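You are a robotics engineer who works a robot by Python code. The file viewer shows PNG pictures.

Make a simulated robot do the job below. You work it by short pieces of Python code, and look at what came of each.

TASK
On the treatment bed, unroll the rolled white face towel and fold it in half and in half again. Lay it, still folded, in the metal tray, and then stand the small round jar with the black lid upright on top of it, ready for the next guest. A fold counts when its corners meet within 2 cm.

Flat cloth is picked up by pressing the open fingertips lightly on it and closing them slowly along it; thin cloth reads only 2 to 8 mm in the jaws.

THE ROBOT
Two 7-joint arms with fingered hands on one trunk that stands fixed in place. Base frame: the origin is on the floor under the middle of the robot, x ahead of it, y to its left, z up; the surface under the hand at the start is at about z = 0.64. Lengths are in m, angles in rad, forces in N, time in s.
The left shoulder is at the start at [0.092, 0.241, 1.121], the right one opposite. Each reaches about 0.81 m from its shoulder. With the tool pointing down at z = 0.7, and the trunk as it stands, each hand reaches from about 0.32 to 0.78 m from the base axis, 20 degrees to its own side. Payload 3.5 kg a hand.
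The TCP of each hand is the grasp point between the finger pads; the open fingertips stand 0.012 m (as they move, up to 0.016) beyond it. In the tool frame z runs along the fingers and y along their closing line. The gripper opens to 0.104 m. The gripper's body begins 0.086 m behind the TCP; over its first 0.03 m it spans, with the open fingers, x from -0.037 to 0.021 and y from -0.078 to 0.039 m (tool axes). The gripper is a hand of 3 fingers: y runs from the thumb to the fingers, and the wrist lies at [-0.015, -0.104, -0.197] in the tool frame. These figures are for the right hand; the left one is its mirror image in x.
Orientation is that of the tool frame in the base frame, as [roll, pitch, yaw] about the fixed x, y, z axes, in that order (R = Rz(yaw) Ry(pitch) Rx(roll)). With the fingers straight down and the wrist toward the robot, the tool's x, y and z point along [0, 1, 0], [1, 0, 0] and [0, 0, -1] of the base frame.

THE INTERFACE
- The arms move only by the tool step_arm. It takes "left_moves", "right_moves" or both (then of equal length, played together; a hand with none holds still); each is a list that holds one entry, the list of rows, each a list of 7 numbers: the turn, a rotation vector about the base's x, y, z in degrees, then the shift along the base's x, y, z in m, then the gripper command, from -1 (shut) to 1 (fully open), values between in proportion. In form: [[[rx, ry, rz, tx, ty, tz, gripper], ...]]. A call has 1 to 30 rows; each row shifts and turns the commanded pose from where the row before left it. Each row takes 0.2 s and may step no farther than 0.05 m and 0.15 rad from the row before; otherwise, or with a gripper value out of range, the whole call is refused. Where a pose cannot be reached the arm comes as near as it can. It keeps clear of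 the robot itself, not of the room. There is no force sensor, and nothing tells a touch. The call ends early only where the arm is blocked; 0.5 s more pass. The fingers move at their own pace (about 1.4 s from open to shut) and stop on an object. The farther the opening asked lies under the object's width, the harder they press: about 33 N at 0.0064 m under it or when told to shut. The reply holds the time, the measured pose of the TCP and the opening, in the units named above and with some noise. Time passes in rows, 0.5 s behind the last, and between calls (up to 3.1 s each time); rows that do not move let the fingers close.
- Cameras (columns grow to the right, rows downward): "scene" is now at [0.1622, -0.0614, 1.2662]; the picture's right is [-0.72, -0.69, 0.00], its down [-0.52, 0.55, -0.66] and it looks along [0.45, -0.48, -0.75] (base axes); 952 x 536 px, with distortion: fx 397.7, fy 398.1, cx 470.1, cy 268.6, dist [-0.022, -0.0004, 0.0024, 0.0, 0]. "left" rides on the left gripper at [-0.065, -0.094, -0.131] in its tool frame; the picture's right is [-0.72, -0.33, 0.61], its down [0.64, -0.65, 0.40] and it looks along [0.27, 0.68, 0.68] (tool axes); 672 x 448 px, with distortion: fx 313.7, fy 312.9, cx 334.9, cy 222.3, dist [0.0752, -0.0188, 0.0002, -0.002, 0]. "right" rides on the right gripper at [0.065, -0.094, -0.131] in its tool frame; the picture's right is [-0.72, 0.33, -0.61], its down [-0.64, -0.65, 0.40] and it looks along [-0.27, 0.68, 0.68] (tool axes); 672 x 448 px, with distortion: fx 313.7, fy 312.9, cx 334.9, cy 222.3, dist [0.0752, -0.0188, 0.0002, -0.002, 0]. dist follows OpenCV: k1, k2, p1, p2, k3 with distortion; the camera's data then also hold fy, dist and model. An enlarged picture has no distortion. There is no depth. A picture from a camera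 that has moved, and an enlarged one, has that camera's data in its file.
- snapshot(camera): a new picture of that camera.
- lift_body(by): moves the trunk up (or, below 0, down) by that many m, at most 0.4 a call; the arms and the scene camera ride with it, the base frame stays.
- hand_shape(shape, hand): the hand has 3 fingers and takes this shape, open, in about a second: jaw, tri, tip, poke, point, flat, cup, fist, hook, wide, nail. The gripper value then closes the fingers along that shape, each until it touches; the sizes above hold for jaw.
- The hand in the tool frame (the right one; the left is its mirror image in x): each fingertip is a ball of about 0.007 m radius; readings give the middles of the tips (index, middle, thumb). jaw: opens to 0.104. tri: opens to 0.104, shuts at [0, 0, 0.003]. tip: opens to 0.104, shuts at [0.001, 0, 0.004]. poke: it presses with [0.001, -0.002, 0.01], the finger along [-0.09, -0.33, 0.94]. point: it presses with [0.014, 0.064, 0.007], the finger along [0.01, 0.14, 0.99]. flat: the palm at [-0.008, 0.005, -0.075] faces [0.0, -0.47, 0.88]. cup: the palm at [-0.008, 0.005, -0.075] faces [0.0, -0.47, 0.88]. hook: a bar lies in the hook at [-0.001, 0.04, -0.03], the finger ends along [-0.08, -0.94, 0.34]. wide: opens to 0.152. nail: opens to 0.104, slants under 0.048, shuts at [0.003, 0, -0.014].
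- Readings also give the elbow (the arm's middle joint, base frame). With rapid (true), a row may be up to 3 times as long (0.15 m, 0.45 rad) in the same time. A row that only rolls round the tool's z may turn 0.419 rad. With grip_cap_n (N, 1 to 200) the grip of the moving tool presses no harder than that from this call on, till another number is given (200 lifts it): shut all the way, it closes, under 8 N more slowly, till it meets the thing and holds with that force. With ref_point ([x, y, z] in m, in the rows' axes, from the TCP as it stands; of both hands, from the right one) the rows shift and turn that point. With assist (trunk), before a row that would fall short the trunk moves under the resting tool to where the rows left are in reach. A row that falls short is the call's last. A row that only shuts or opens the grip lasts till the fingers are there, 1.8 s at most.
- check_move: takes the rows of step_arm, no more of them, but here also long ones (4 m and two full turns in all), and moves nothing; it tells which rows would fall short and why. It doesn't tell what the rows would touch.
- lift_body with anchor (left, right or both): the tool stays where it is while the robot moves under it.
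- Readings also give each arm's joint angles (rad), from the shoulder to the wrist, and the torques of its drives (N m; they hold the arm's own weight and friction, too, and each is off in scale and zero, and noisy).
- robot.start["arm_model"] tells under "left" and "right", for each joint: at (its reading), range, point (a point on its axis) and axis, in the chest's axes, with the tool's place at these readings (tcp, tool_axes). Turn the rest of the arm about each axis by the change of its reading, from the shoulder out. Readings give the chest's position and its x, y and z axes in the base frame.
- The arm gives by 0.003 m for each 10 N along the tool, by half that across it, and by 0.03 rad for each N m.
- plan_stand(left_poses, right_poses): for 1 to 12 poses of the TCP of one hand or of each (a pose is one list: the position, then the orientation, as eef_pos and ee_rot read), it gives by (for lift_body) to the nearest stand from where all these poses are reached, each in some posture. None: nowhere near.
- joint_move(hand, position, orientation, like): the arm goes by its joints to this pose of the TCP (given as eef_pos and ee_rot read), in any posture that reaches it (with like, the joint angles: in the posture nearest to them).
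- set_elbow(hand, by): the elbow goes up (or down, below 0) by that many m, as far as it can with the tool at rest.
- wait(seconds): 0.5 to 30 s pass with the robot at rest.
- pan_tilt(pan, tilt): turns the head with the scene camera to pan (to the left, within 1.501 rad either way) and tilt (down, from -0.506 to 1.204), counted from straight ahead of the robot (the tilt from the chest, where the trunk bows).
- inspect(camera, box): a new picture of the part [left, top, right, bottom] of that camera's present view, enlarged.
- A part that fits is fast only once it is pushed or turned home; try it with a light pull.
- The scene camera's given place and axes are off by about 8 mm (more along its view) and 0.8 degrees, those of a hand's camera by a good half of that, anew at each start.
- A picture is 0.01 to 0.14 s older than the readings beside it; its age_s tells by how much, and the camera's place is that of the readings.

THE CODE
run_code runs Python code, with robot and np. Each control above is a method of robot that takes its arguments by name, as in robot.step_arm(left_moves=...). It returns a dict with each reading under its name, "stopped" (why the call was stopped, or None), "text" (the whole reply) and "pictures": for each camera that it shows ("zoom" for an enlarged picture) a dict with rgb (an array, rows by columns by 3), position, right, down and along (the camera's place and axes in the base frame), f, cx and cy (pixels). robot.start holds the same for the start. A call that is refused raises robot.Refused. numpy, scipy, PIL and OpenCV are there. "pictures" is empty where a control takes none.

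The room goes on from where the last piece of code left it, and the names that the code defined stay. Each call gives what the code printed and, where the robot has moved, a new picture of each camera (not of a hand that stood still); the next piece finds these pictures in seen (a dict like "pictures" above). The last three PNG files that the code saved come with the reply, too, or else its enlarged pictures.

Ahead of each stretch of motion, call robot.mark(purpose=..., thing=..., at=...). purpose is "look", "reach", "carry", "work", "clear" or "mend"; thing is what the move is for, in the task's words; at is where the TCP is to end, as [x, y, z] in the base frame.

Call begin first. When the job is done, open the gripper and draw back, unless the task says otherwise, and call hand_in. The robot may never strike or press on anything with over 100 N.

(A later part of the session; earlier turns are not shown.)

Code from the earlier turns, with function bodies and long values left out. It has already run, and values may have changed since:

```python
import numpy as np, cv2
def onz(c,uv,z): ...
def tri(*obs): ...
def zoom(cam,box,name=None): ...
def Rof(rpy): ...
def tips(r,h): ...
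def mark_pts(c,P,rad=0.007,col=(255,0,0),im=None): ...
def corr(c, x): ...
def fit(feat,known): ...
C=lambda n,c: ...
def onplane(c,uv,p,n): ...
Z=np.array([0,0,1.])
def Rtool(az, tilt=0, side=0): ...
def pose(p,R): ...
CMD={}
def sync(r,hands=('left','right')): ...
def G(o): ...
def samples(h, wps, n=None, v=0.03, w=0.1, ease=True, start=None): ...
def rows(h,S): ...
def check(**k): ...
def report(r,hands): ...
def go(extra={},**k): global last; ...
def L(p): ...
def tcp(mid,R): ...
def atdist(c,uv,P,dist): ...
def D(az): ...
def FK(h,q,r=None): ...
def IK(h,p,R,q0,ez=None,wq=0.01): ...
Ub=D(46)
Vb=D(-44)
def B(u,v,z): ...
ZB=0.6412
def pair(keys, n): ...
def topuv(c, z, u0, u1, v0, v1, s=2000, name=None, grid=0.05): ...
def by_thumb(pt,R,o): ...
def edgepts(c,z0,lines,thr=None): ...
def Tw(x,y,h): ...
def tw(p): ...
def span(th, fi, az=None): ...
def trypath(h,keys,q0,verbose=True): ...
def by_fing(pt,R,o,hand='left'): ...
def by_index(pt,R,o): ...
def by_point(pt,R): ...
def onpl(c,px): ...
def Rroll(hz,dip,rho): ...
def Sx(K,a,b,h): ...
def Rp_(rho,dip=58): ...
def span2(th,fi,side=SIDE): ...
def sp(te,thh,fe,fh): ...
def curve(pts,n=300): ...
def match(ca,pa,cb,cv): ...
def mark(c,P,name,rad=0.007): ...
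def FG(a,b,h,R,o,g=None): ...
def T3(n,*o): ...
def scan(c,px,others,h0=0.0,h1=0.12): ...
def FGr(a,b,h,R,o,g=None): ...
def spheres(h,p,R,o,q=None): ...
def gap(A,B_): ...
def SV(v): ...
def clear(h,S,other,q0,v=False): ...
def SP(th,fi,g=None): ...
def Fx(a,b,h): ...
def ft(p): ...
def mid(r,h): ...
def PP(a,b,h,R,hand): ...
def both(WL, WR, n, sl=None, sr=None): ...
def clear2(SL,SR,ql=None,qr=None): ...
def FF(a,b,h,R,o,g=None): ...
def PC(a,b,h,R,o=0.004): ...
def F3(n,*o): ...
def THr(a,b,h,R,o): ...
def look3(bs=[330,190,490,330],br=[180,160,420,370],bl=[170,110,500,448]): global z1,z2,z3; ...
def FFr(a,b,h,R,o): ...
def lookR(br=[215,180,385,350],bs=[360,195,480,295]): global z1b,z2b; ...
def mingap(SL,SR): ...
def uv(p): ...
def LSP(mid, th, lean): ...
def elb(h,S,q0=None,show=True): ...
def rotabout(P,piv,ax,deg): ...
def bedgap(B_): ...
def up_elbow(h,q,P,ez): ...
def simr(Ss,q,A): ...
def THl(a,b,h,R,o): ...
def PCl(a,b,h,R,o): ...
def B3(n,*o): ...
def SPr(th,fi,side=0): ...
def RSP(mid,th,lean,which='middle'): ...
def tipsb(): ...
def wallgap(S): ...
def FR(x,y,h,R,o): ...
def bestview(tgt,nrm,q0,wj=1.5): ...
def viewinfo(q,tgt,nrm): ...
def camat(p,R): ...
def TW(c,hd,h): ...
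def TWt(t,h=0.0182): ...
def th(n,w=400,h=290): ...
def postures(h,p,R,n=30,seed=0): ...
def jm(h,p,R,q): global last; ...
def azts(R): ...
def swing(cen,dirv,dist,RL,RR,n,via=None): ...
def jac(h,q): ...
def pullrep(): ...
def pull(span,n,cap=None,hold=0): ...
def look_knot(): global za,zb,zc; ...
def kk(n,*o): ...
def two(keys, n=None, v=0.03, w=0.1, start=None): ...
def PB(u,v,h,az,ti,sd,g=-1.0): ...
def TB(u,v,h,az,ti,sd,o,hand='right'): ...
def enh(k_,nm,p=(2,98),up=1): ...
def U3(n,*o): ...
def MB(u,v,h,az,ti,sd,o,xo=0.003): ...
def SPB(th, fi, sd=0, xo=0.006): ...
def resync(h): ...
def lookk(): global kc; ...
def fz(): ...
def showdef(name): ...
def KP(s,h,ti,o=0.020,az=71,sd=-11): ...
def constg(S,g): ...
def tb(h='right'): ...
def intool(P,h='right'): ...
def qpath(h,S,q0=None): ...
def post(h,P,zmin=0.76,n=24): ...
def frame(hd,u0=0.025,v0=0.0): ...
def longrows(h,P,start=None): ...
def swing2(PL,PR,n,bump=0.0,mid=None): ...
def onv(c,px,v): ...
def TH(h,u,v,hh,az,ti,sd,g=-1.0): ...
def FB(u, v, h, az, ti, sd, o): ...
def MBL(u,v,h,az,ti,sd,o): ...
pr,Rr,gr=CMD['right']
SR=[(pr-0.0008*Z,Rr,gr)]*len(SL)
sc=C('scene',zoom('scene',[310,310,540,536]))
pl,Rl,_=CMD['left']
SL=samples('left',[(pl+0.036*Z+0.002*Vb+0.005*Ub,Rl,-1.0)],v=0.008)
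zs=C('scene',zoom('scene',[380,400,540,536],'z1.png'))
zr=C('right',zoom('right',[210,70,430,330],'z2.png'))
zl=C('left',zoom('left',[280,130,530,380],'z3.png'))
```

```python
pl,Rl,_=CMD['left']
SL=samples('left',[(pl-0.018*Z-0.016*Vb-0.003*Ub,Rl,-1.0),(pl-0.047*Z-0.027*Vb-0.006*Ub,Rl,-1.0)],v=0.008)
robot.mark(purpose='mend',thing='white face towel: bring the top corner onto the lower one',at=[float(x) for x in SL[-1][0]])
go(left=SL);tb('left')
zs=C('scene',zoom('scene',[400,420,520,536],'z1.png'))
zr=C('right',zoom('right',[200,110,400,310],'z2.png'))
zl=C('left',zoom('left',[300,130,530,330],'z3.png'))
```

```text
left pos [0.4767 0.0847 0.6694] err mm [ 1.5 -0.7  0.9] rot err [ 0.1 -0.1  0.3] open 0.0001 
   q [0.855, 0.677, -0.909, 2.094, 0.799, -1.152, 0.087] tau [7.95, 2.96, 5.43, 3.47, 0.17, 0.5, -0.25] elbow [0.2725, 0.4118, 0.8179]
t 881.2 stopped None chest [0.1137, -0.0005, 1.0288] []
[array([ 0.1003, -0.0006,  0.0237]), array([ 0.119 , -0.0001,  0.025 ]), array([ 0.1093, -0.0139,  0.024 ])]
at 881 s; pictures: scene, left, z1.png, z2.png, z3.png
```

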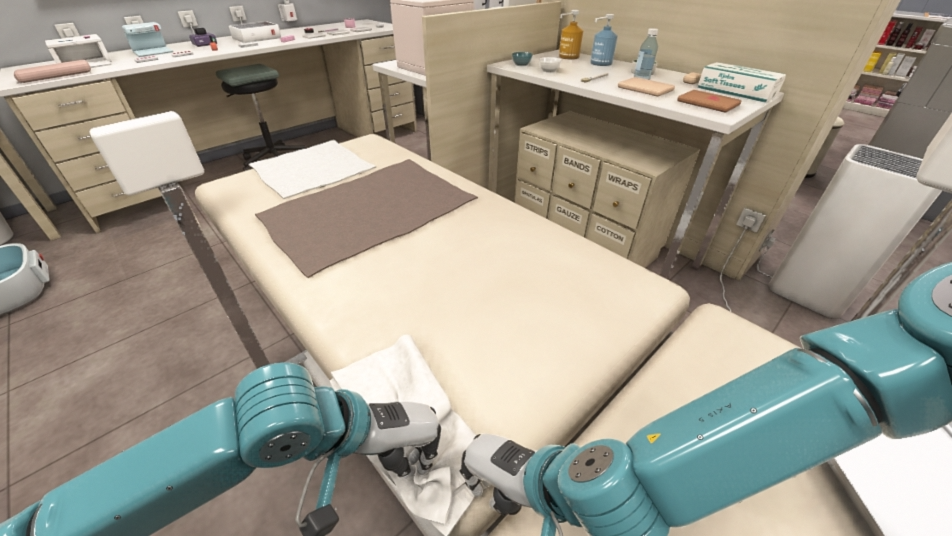

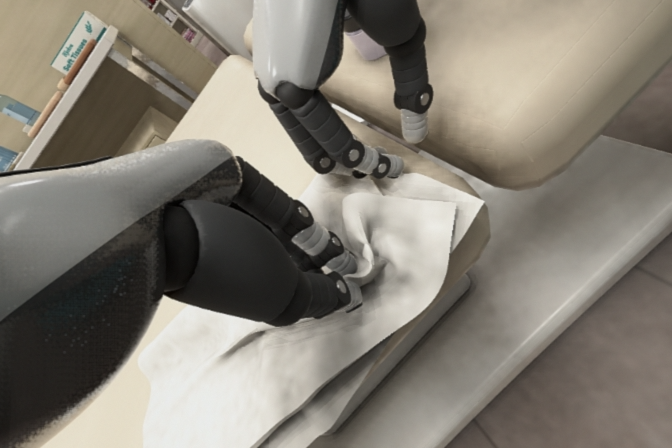

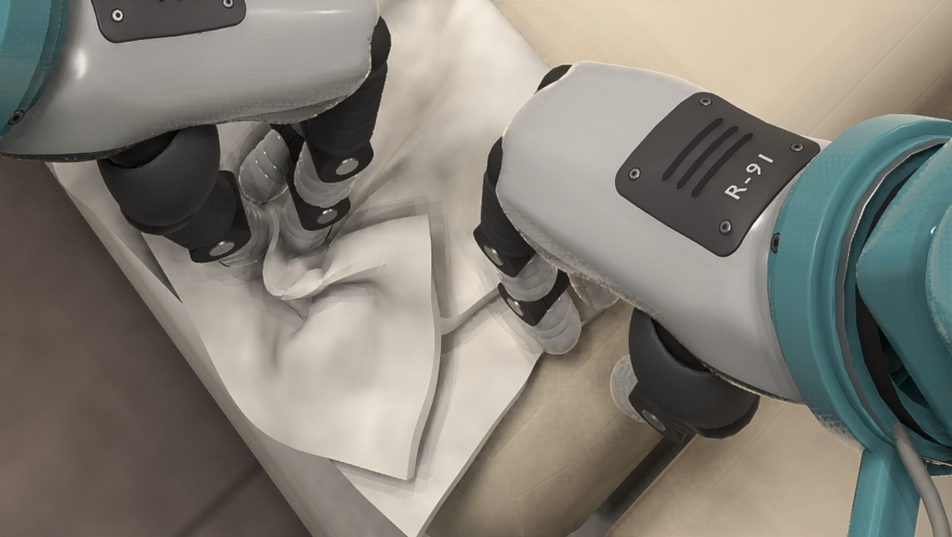

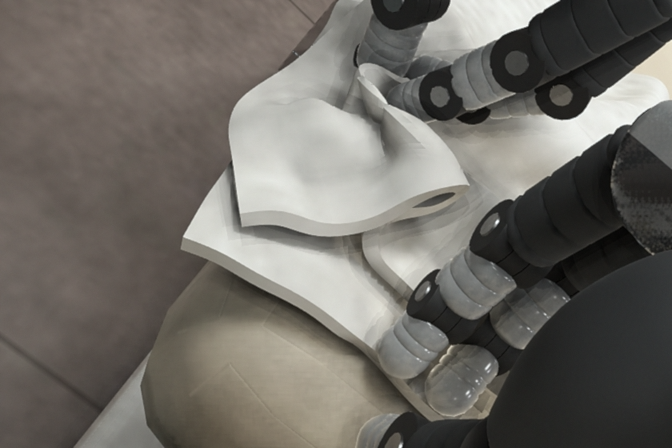

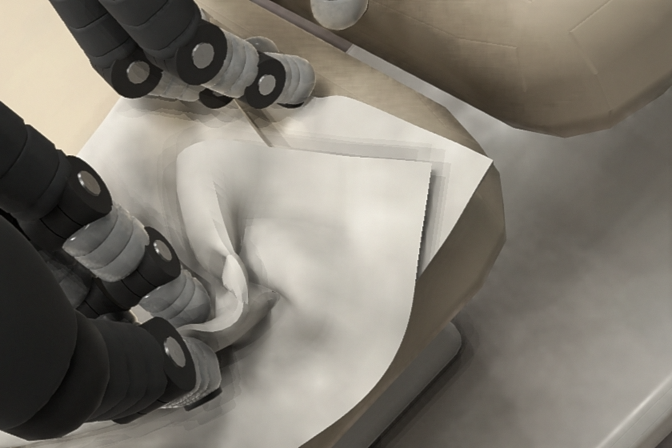

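```python
U3('K2',(zr,(183,237)),(zl,(493,160)))
U3('K4',(zs,(407,478)),(zr,(239,214)),(zl,(431,163)))
sc=C('scene',zoom('scene',[310,310,540,536],'z2.png'))
a=topuv(sc,ZB+0.008,-0.02,0.37,-0.08,0.17,s=2200,name='z1.png',grid=0.05)
zl2=C('left',zoom('left',[120,250,480,448],'z3.png'))
```

```text
K2 [ 0.029  -0.0254 -0.0012] [0.0007, 0.0007]
K4 [ 0.0379 -0.0184  0.0072] [0.0016, 0.0011, 0.001]
at 881 s; pictures: z2.png, z1.png, z3.png
```

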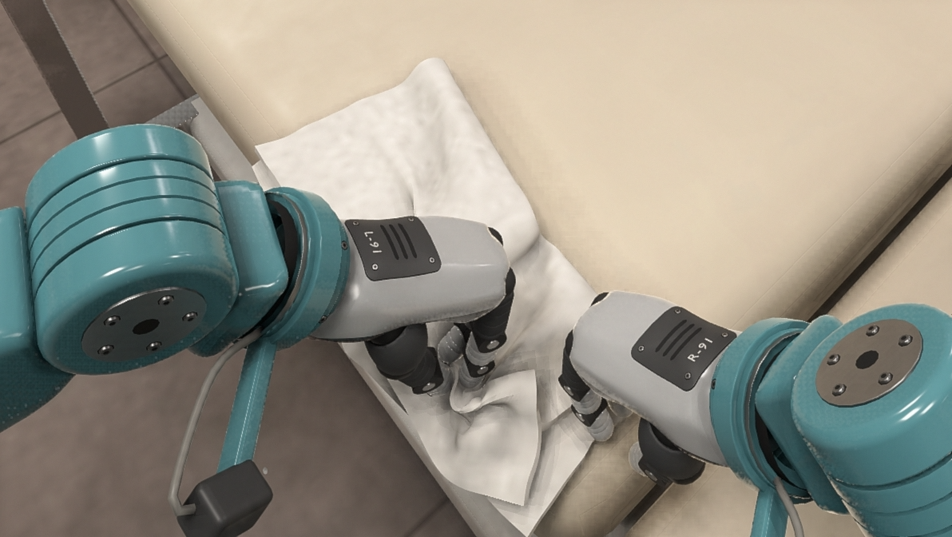

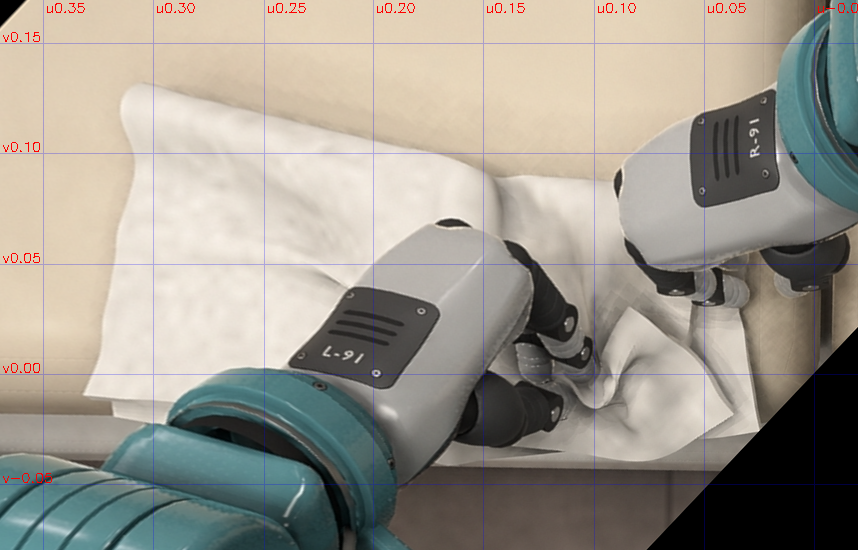

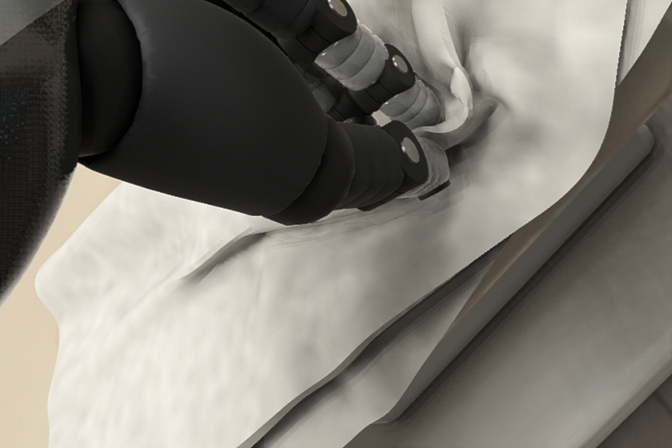

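```python
pl,Rl,_=CMD['left'];pr,Rr,gr=CMD['right']
SL=samples('left',[(pl-0.005*Z,Rl,-1.0)],n=2,ease=False);p1=SL[-1][0]
gL=G(0.014)
SL+=[(p1,Rl,gL)]*2
PLd=MBL(0.178,0.062,0.042,-58,2,0,0.014)
SL+=constg(samples('left',[(p1+0.025*Z+0.002*Ub,Rl,0),MBL(0.15,0.035,0.055,-57,2,0,0.014),PLd],v=0.016,start=SL[-1]),gL)
SR=[CMD['right']]*5
SR+=constg(samples('right',[(pr+0.012*Z-0.008*Ub,Rr,0),PB(-0.005,0.06,0.075,46,14,0)],n=len(SL)-5),gr)
mg=mingap(SL,SR);r=check(left=SL,right=SR)
if 'every row' in r['text']:
    robot.mark(purpose='mend',thing='white face towel: straighten it on the bed',at=[float(x) for x in PLd[0]])
    go(left=SL,right=SR);tb('left')
    zs=C('scene',zoom('scene',[310,310,540,536],'z1.png'))
    zr=C('right',zoom('right',[130,100,400,330],'z2.png'))
```

```text
gap 0.016 jar 0.071
every row is in reach
left fingertips at the last pose, as now bent (base frame): [[0.571, 0.079, 0.683], [0.584, 0.091, 0.684], [0.568, 0.095, 0.683]]
right fingertips at the last pose, as now bent (base frame): [[0.448, -0.029, 0.714], [0.46, -0.041, 0.714], [0.434, -0.051, 0.71]]
left pos [0.5736 0.0875 0.6884] err mm [ 1.3 -0.   1.7] rot err [-0.2  0.3  0.1] open 0.0158 
   q [1.072, 0.559, -0.895, 1.712, 1.04, -1.117, -0.182] tau [10.73, 1.43, 6.27, 2.96, 0.25, 0.72, -0.32] elbow [0.3284, 0.3822, 0.8359]
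right pos [ 0.4427 -0.0429  0.7148] err mm [-2.  -0.6 -1.4] rot err [-0.2  0.1 -0.2] open 0.0141 
   q [1.929, 0.644, -2.231, 2.37, 0.07, -0.88, 1.628] tau [10.84, -0.22, 5.0, 1.36, -0.44, 0.02, 0.03] elbow [0.3857, -0.4012, 1.0154]
t 885.1 stopped None chest [0.1136, -0.0004, 1.0293] []
[array([0.1683, 0.075 , 0.0438]), array([0.1855, 0.0788, 0.0435]), array([0.1817, 0.048 , 0.044 ])]
at 885 s; pictures: scene, right, left, z1.png, z2.png
```

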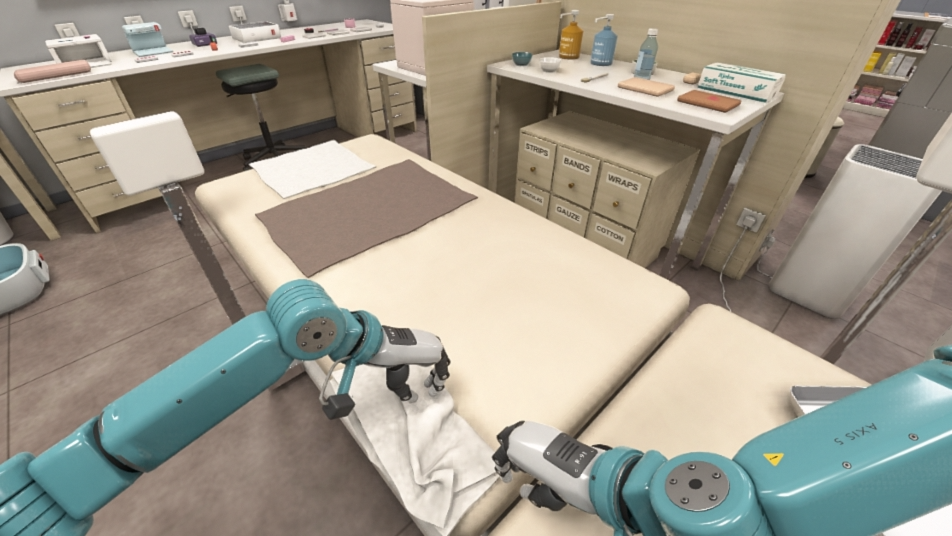

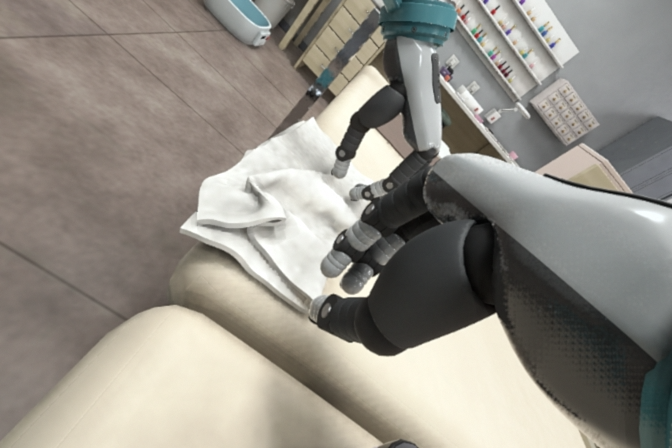

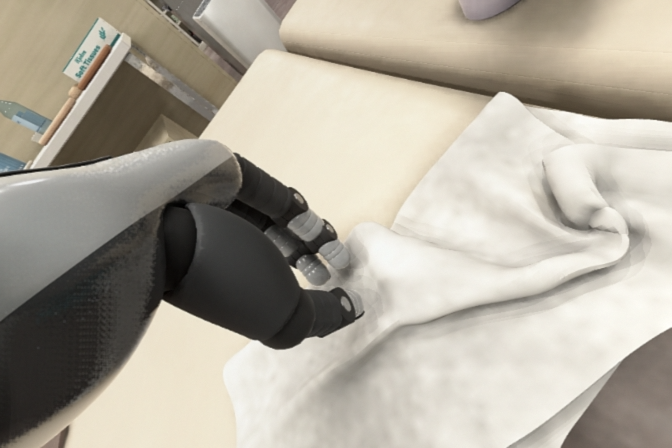

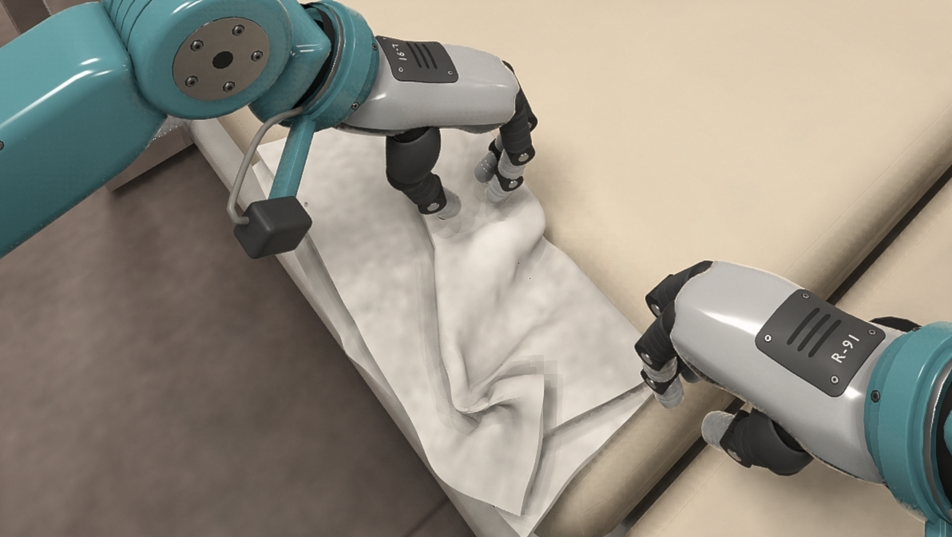

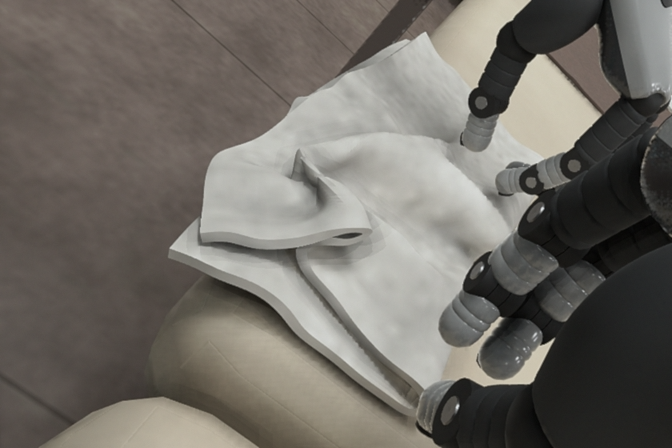

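```python
def FBL(u,v,h,az,ti,sd,o):
    R=Rtool(az,ti,sd);return (B(u,v,ZB+h)-R@np.array([0.0025,o/2+0.007,0.0038]),R,G(o))
wp=[FBL(0.192,0.083,0.028,-56,-8,0,0.014),FBL(0.194,0.084,0.0125,-56,-10,0,0.014)]
SL=constg(samples('left',wp,v=0.007),G(0.014))
SL+=constg(samples('left',[FBL(0.201,0.113,0.0125,-56,-10,0,0.014)],v=0.005,start=SL[-1]),G(0.014))
r=check(left=SL)
if 'every row' in r['text']:
    robot.mark(purpose='mend',thing='white face towel: straighten it on the bed',at=[float(x) for x in SL[-1][0]])
    go(left=SL);tb('left')
    zs=C('scene',zoom('scene',[310,310,540,536],'z1.png'))
    zr=C('right',zoom('right',[130,100,400,330],'z2.png'))
    a=topuv(zs,ZB+0.008,-0.02,0.37,-0.08,0.17,s=2200,name='z3.png',grid=0.05)
```

```text
every row is in reach
left fingertips at the last pose, as now bent (base frame): [[0.62, 0.065, 0.654], [0.634, 0.074, 0.654], [0.609, 0.091, 0.66]]
left pos [0.6178 0.0781 0.6619] err mm [ 1.3 -0.5  2. ] rot err [0.2 0.  0.3] open 0.0151 
   q [1.236, 0.337, -0.983, 1.321, 0.995, -1.239, -0.23] tau [13.13, 0.83, 5.9, 3.24, 0.29, 0.56, -0.3] elbow [0.3742, 0.3214, 0.857]
t 888.4 stopped None chest [0.1137, -0.0004, 1.0293] []
[array([0.1935, 0.1124, 0.0151]), array([0.2095, 0.1162, 0.016 ]), array([0.205 , 0.0874, 0.0212])]
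at 888 s; pictures: scene, left, z1.png, z2.png, z3.png
```

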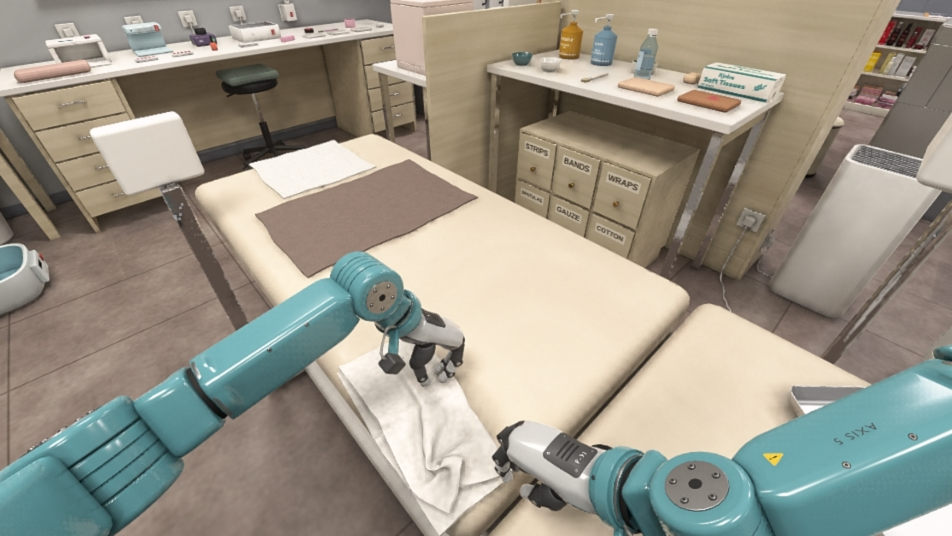

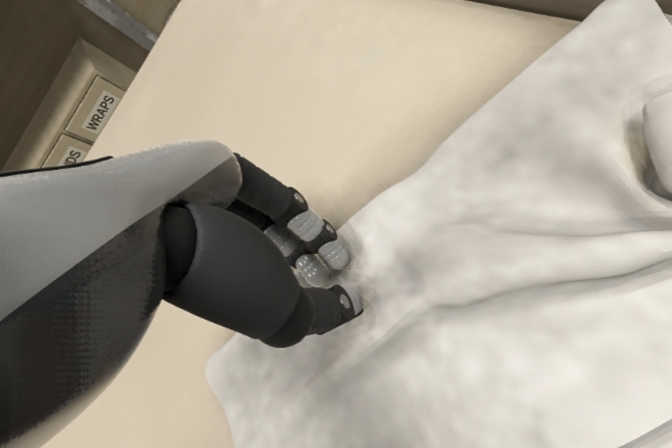

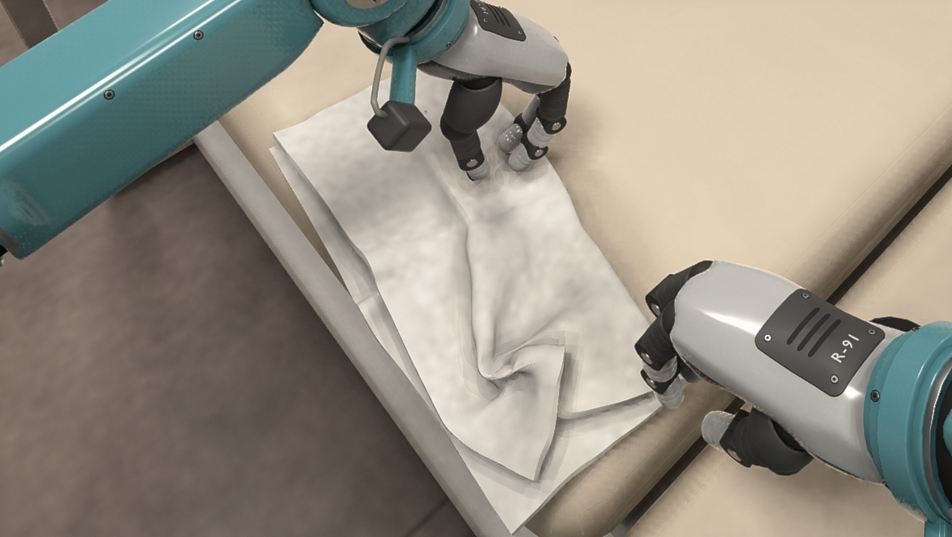

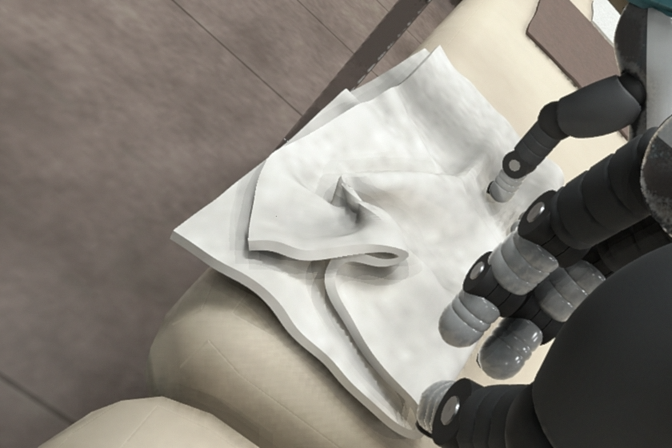

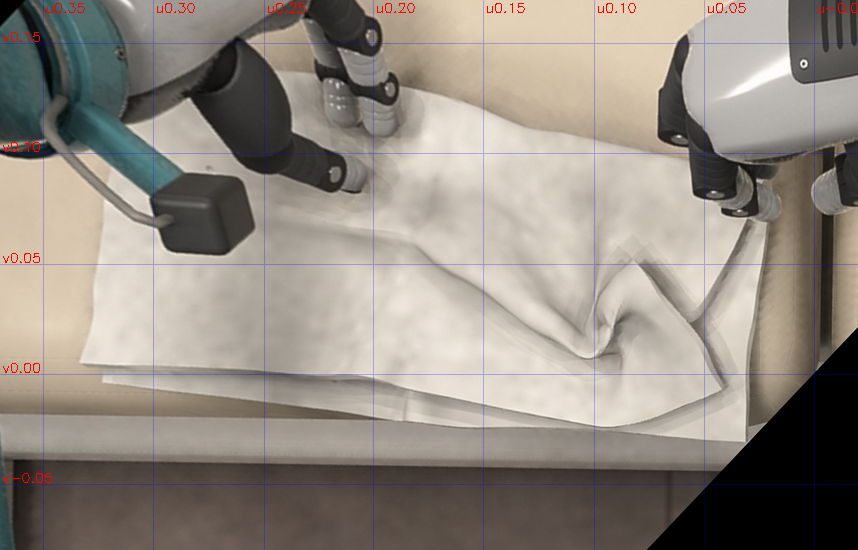

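```python
k2=U3('K2',(zs,(511,533)),(zr,(173,231)))
k4=U3('K4',(zs,(533,479)),(zr,(248,241)))
k1=U3('K1',(zs,(269,149)),(zr,(424,50)))
k3=U3('K3',(zs,(274,133)),(zr,(441,46)))
U3('knot',(zs,(497,368)),(zr,(347,188)))
U3('fin',(zs,(563,347)),(zr,(408,251)))
z1=C('scene',zoom('scene',[465,440,535,510],'z1.png'))
z2=C('right',zoom('right',[255,245,345,345],'z2.png'))
z3=C('left',zoom('left',[170,320,330,448],'z3.png'))
```

```text
K2 [ 0.0338 -0.0289 -0.0004] [0.0004, 0.0004]
K4 [ 0.0413 -0.007   0.0114] [0.0004, 0.0004]
K1 [ 0.3285 -0.0014  0.0015] [0.001, 0.001]
K3 [0.3287 0.0056 0.0133] [0.0012, 0.0012]
knot [0.0929 0.0111 0.0232] [0.001, 0.001]
fin [0.0733 0.044  0.0325] [0.0006, 0.0006]
at 888 s; pictures: z1.png, z2.png, z3.png
```

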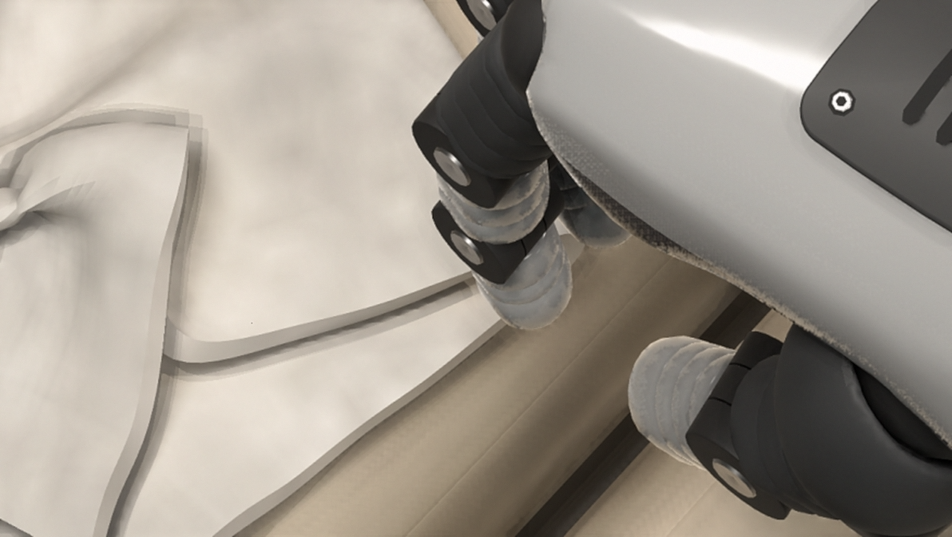

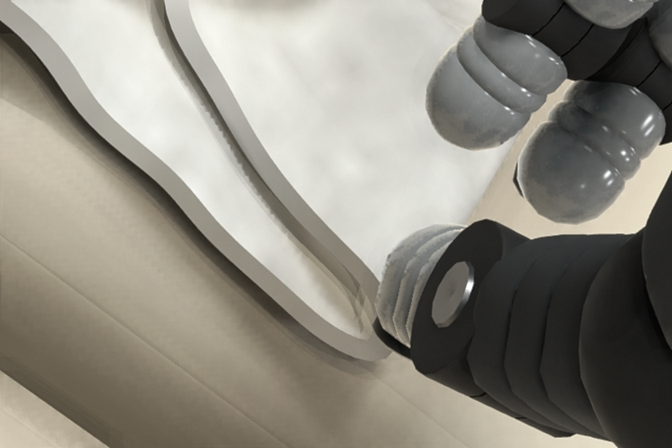

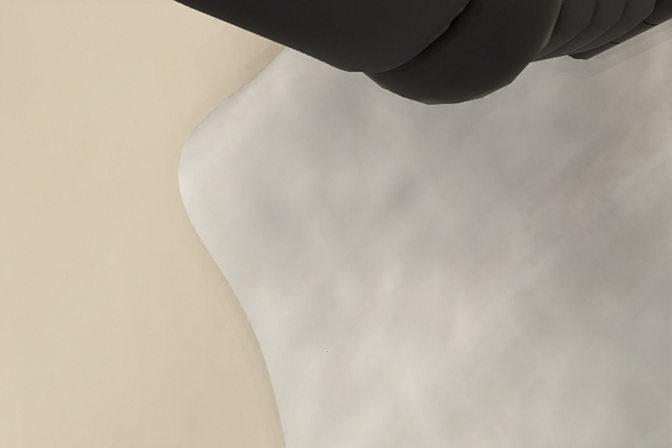

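```python
rr=curve([(343,178),(360,174),(385,173),(420,175),(445,176)])
cl=C('left',seen['left']);rl=curve([(672,262),(600,277),(520,293),(440,303)])
for px in [(484,365),(478,340),(474,315),(471,285),(468,245)]:
    P,e=scan(zs,px,[(zr,rr)],0.008,0.045);P2,e2=scan(zs,px,[(cl,rl)],0.008,0.045);print('ridge',px,uv(P).round(4),e,uv(P2).round(4),e2)
zk=C('scene',zoom('scene',[400,410,480,490]));enh(zk,'z1.png',(1,99))
PRa=MB(0.122,0.022,0.040,95,0,0,0.022,xo=-0.001)
SR=constg(samples('right',[MB(0.07,0.045,0.075,70,8,0,0.022),PRa],v=0.02,w=0.12),G(0.022));print(len(SR))
def TBL(u,v,h,az,ti,sd,o): return TB(u,v,h,az,ti,sd,o)
PLa=TBL(0.285,-0.030,0.016,-48,45,-8,0.024)
SL=constg(samples('left',[FBL(0.204,0.108,0.04,-55,-4,0,0.014),TBL(0.26,0.02,0.055,-50,25,-5,0.024),PLa],n=len(SR)+3),G(0.024))
SR=[CMD['right']]*3+SR
mg=mingap(SL,SR);elb('left',SL);Q,er,ez=qpath('right',SR);print(Q[-1].round(2),ez);r=check(left=SL,right=SR)
```

```text
ridge (484, 365) [0.099  0.0077 0.024 ] 0.0001 [0.1055 0.0115 0.008 ] 0.0068
ridge (478, 340) [0.1126 0.0142 0.023 ] 0.0001 [0.1191 0.018  0.008 ] 0.0045
ridge (474, 315) [0.1261 0.0219 0.022 ] 0.0001 [0.1325 0.0256 0.008 ] 0.0034
ridge (471, 285) [0.1424 0.0324 0.0205] 0.0002 [0.1485 0.036  0.008 ] 0.003
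ridge (468, 245) [0.165  0.0477 0.019 ] 0.0 [0.1709 0.0511 0.008 ] 0.0009
10
gap 0.102 jar 0.071
left elbow min z 0.775 end [0.203 0.4   0.775] wrist min z 0.736 q [ 0.48  0.57 -0.15  1.4   2.03 -0.91 -1.44] err 0.0000
[ 2.18 -0.12 -2.54  1.46  0.28  0.33  1.49] 1.0155740383232623
every row is in reach
left fingertips at the last pose, as now bent (base frame): [[0.593, 0.208, 0.68], [0.607, 0.218, 0.68], [0.584, 0.227, 0.662]]
right fingertips at the last pose, as now bent (base frame): [[0.495, 0.087, 0.68], [0.512, 0.089, 0.68], [0.503, 0.062, 0.682]]
at 888 s; pictures: scene, z1.png
```

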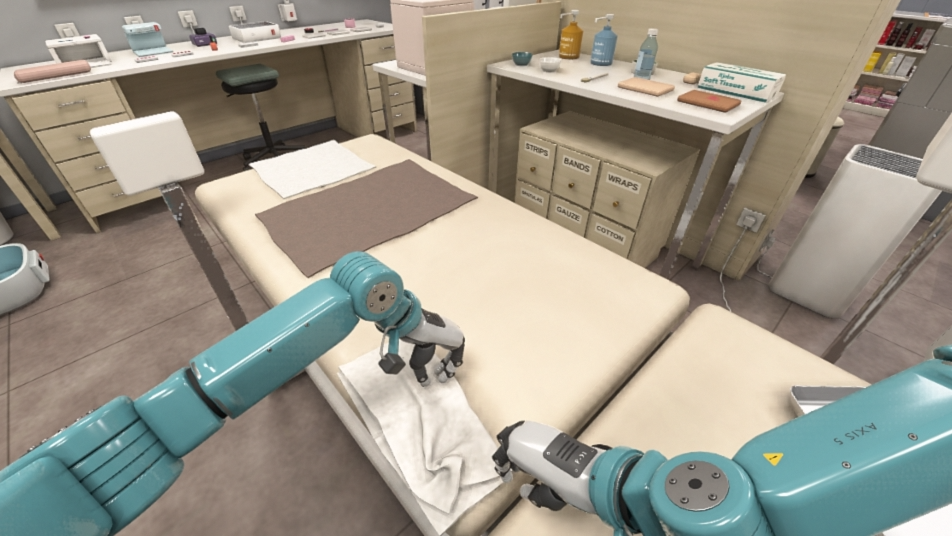

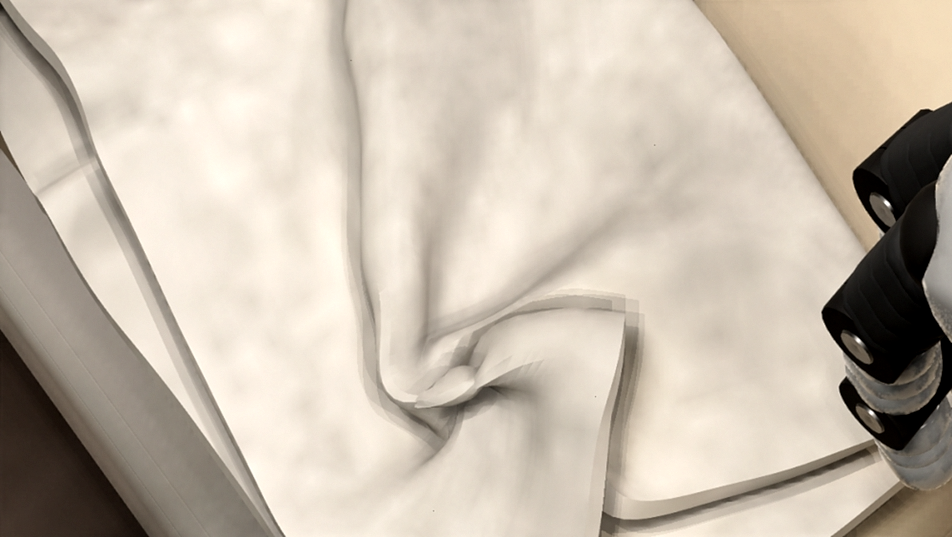

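```python
robot.mark(purpose='mend',thing='white face towel: lay the top ply again',at=[float(x) for x in PRa[0]])
last=robot.set_elbow(hand='right',by=-0.16);print(last['stopped'],last['right_joint angles'],last['right_elbow'],np.array(last['right_eef_pos'])-CMD['right'][0])
PRa=MB(0.123,0.0225,0.040,95,0,0,0.022,xo=-0.001)
SR=constg(samples('right',[MB(0.07,0.045,0.075,70,8,0,0.022),PRa],v=0.02,w=0.12),G(0.022))
SL=constg(samples('left',[FBL(0.204,0.108,0.04,-55,-4,0,0.014),TBL(0.26,0.02,0.055,-50,25,-5,0.024),PLa],n=len(SR)+3),G(0.024))
SR=[CMD['right']]*3+SR
mg=mingap(SL,SR);Q,er,ez=qpath('right',SR);print(Q[::3].round(2),Q[-1].round(2),ez);r=check(left=SL,right=SR)
if 'every row' in r['text'] and mg>0.02 and Q[:,5].max()<-0.15 and ez>0.78:
    go(left=SL,right=SR);tb('right')
    zs=C('scene',zoom('scene',[400,410,520,536],'z1.png'))
    zr=C('right',zoom('right',[210,200,430,400],'z2.png'))
```

```text
None [1.045, 0.778, -1.281, 2.37, 0.351, -1.04, 0.763] [0.293, -0.4328, 0.8528] [-0.002  -0.0007 -0.0015]
gap 0.101 jar 0.071
[[ 1.05  0.77 -1.28  2.36  0.36 -1.03  0.76]
 [ 1.08  0.76 -1.29  2.34  0.41 -1.02  0.72]
 [ 1.31  0.61 -1.36  2.06  0.85 -0.89  0.33]
 [ 1.43  0.39 -1.41  1.72  1.27 -0.9  -0.19]
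 [ 1.44  0.21 -1.42  1.44  1.46 -0.99 -0.56]] [ 1.44  0.21 -1.42  1.44  1.46 -0.99 -0.56] 0.8537317458694313
every row is in reach
left fingertips at the last pose, as now bent (base frame): [[0.593, 0.207, 0.681], [0.607, 0.217, 0.679], [0.585, 0.226, 0.662]]
right fingertips at the last pose, as now bent (base frame): [[0.496, 0.088, 0.68], [0.513, 0.089, 0.68], [0.504, 0.062, 0.682]]
left pos [0.5908 0.2212 0.675 ] err mm [1.5 0.5 2.3] rot err [ 0.2  0.1 -0.1] open 0.0228 
   q [0.499, 0.604, -0.201, 1.403, 2.075, -0.881, -1.449] tau [8.17, 6.13, 4.61, 4.33, 0.85, 0.15, -0.22] elbow [0.2052, 0.4092, 0.7806]
right pos [0.502  0.0749 0.6848] err mm [-3.6 -0.9  0.1] rot err [0.3 0.3 0.1] open 0.0245 
   q [1.471, 0.223, -1.47, 1.452, 1.494, -0.955, -0.552] tau [13.35, -1.75, 5.94, 2.23, 0.23, 0.53, 0.07] elbow [0.4038, -0.2811, 0.9039]
t 893.3 stopped None chest [0.1119, -0.0005, 1.0286] []
[array([0.1252, 0.0023, 0.0397]), array([0.1388, 0.0143, 0.0385]), array([0.1062, 0.0343, 0.0409])]
at 893 s; pictures: scene, right, left, z1.png, z2.png
```

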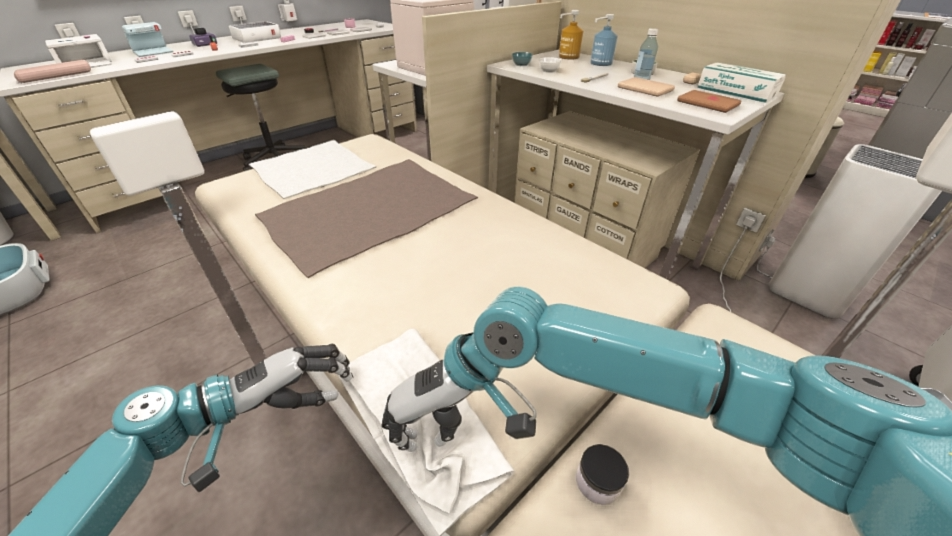

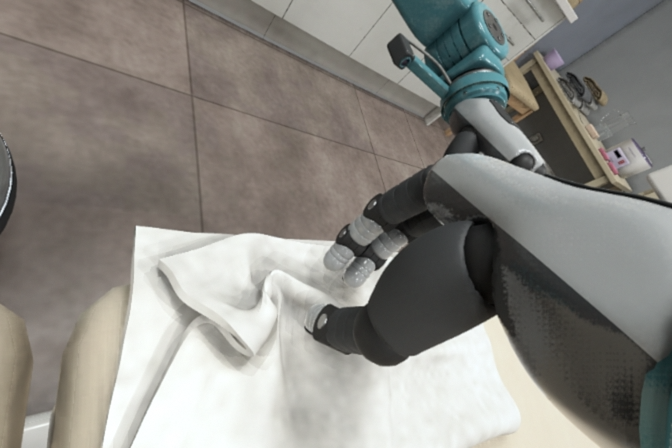

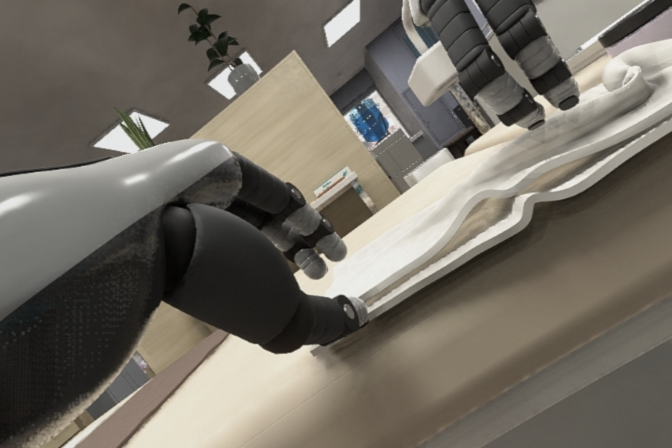

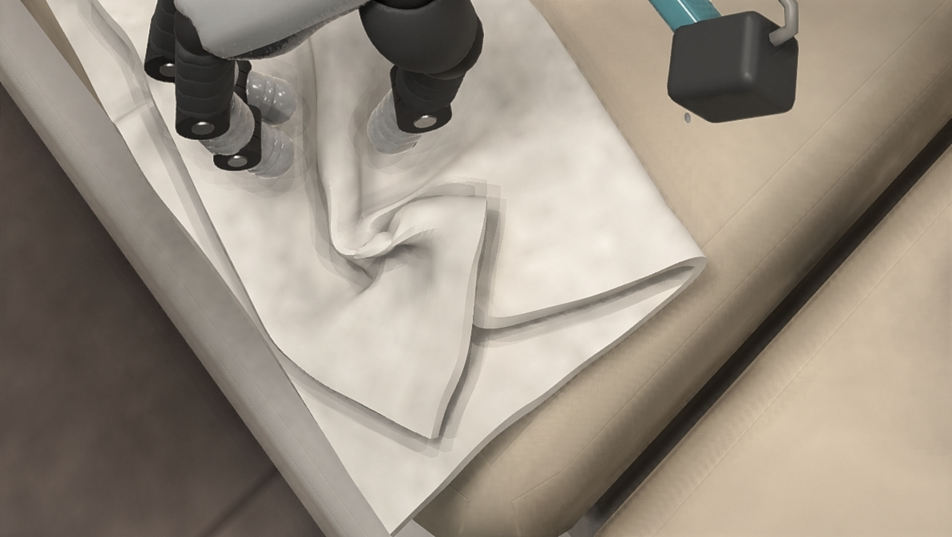

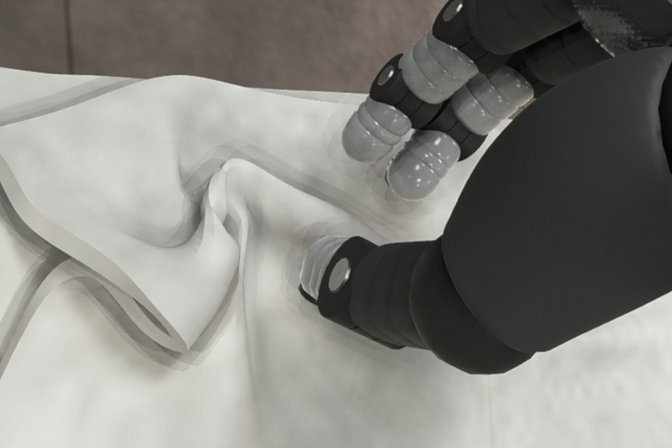

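```python
PRb=MB(0.124,0.0235,0.0175,96,0,0,0.022,xo=-0.001)
SR=constg(samples('right',[PRb],n=5),G(0.022))+[(PRb[0],PRb[1],-1.0)]*4
robot.mark(purpose='mend',thing='white face towel: lay the top ply again',at=[float(x) for x in PRb[0]])
go(right=SR,extra=dict(grip_cap_n=4));tb('right')
pr,Rr,_=CMD['right']
SR=samples('right',[(pr+0.014*Z+0.006*Vb,Rr,-1.0),(pr+0.048*Z+0.040*Vb+0.002*Ub,Rr,-1.0)],v=0.01)
go(right=SR);tb('right')
zs=C('scene',zoom('scene',[310,310,540,536],'z1.png'))
zl=C('left',zoom('left',[280,120,560,380],'z2.png'))
```

```text
right pos [0.5052 0.077  0.662 ] err mm [-1.8  1.2 -0.2] rot err [ 0.1 -0.3 -0.2] open 0.0204 
   q [1.449, 0.211, -1.499, 1.403, 1.504, -0.915, -0.614] tau [13.55, -1.68, 5.98, 1.94, 0.34, 0.43, 0.05] elbow [0.4067, -0.2771, 0.8955]
t 895.5 stopped None chest [0.112, -0.0005, 1.0284] []
[array([0.1262, 0.0063, 0.018 ]), array([0.1409, 0.0165, 0.0175]), array([0.1138, 0.0317, 0.0182])]
right pos [0.5353 0.0492 0.7094] err mm [-1.9 -0.2 -0.8] rot err [ 0.1 -0.3 -0.2] open 0.0 
   q [1.522, 0.262, -1.419, 1.396, 1.599, -1.023, -0.677] tau [14.44, -1.11, 6.12, 1.8, 0.33, 0.41, 0.09] elbow [0.4103, -0.2907, 0.9178]
t 897.6 stopped None chest [0.112, -0.0005, 1.0284] []
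[array([0.1211, 0.0556, 0.0639]), array([0.1335, 0.0669, 0.0643]), array([0.1194, 0.067 , 0.0652])]
at 898 s; pictures: scene, right, z1.png, z2.png
```

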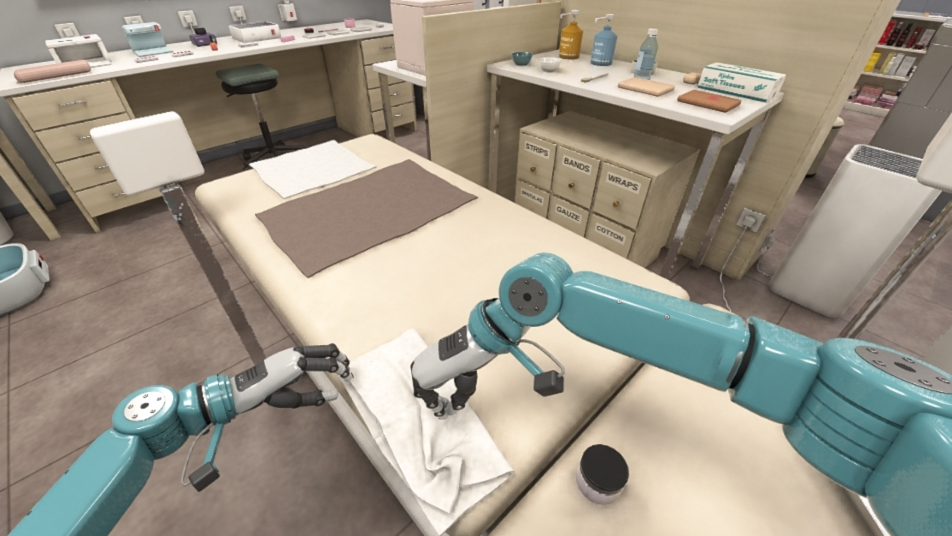

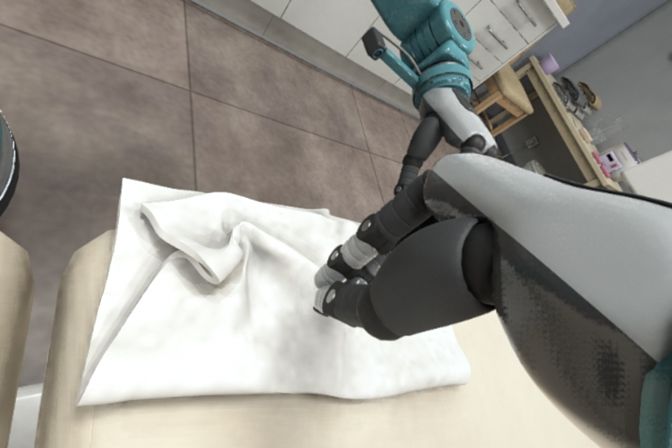

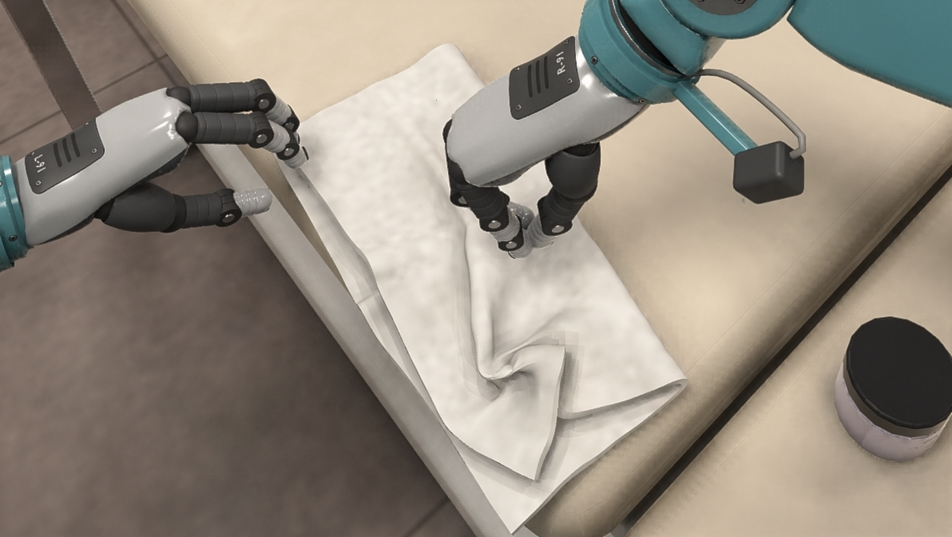

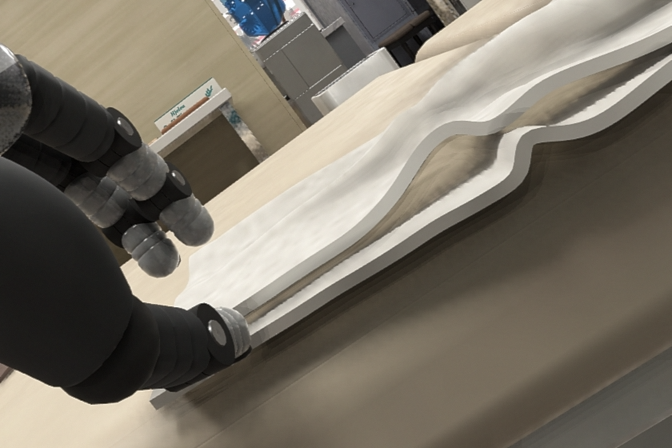

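```python
PRb=MB(0.124,0.0235,0.0182,96,0,0,0.022,xo=-0.001)
SR=constg(samples('right',[MB(0.124,0.027,0.040,96,0,0,0.022,xo=-0.001),PRb],v=0.011),G(0.022))+[(PRb[0],PRb[1],-1.0)]*3
robot.mark(purpose='mend',thing='white face towel: lay the top ply again',at=[float(x) for x in PRb[0]])
go(right=SR,extra=dict(grip_cap_n=7));tb('right')
if last['right_opening']>0.012:
    go(right=[CMD['right']]*4);tb('right')
zs=C('scene',zoom('scene',[400,410,520,536],'z1.png'))
zr=C('right',zoom('right',[210,200,430,400],'z2.png'))
```

```text
right pos [0.5049 0.0747 0.6621] err mm [-2.1 -1.1 -0.8] rot err [ 0.1 -0.3 -0.2] open 0.0 
   q [1.447, 0.209, -1.496, 1.403, 1.501, -0.916, -0.613] tau [13.66, -1.82, 5.74, 1.88, 0.29, 0.38, 0.04] elbow [0.4072, -0.2761, 0.8976]
t 900.7 stopped None chest [0.112, -0.0005, 1.0284] []
[array([0.12  , 0.0124, 0.0163]), array([0.1328, 0.0242, 0.0155]), array([0.114 , 0.0299, 0.0163])]
at 901 s; pictures: scene, right, z1.png, z2.png
```

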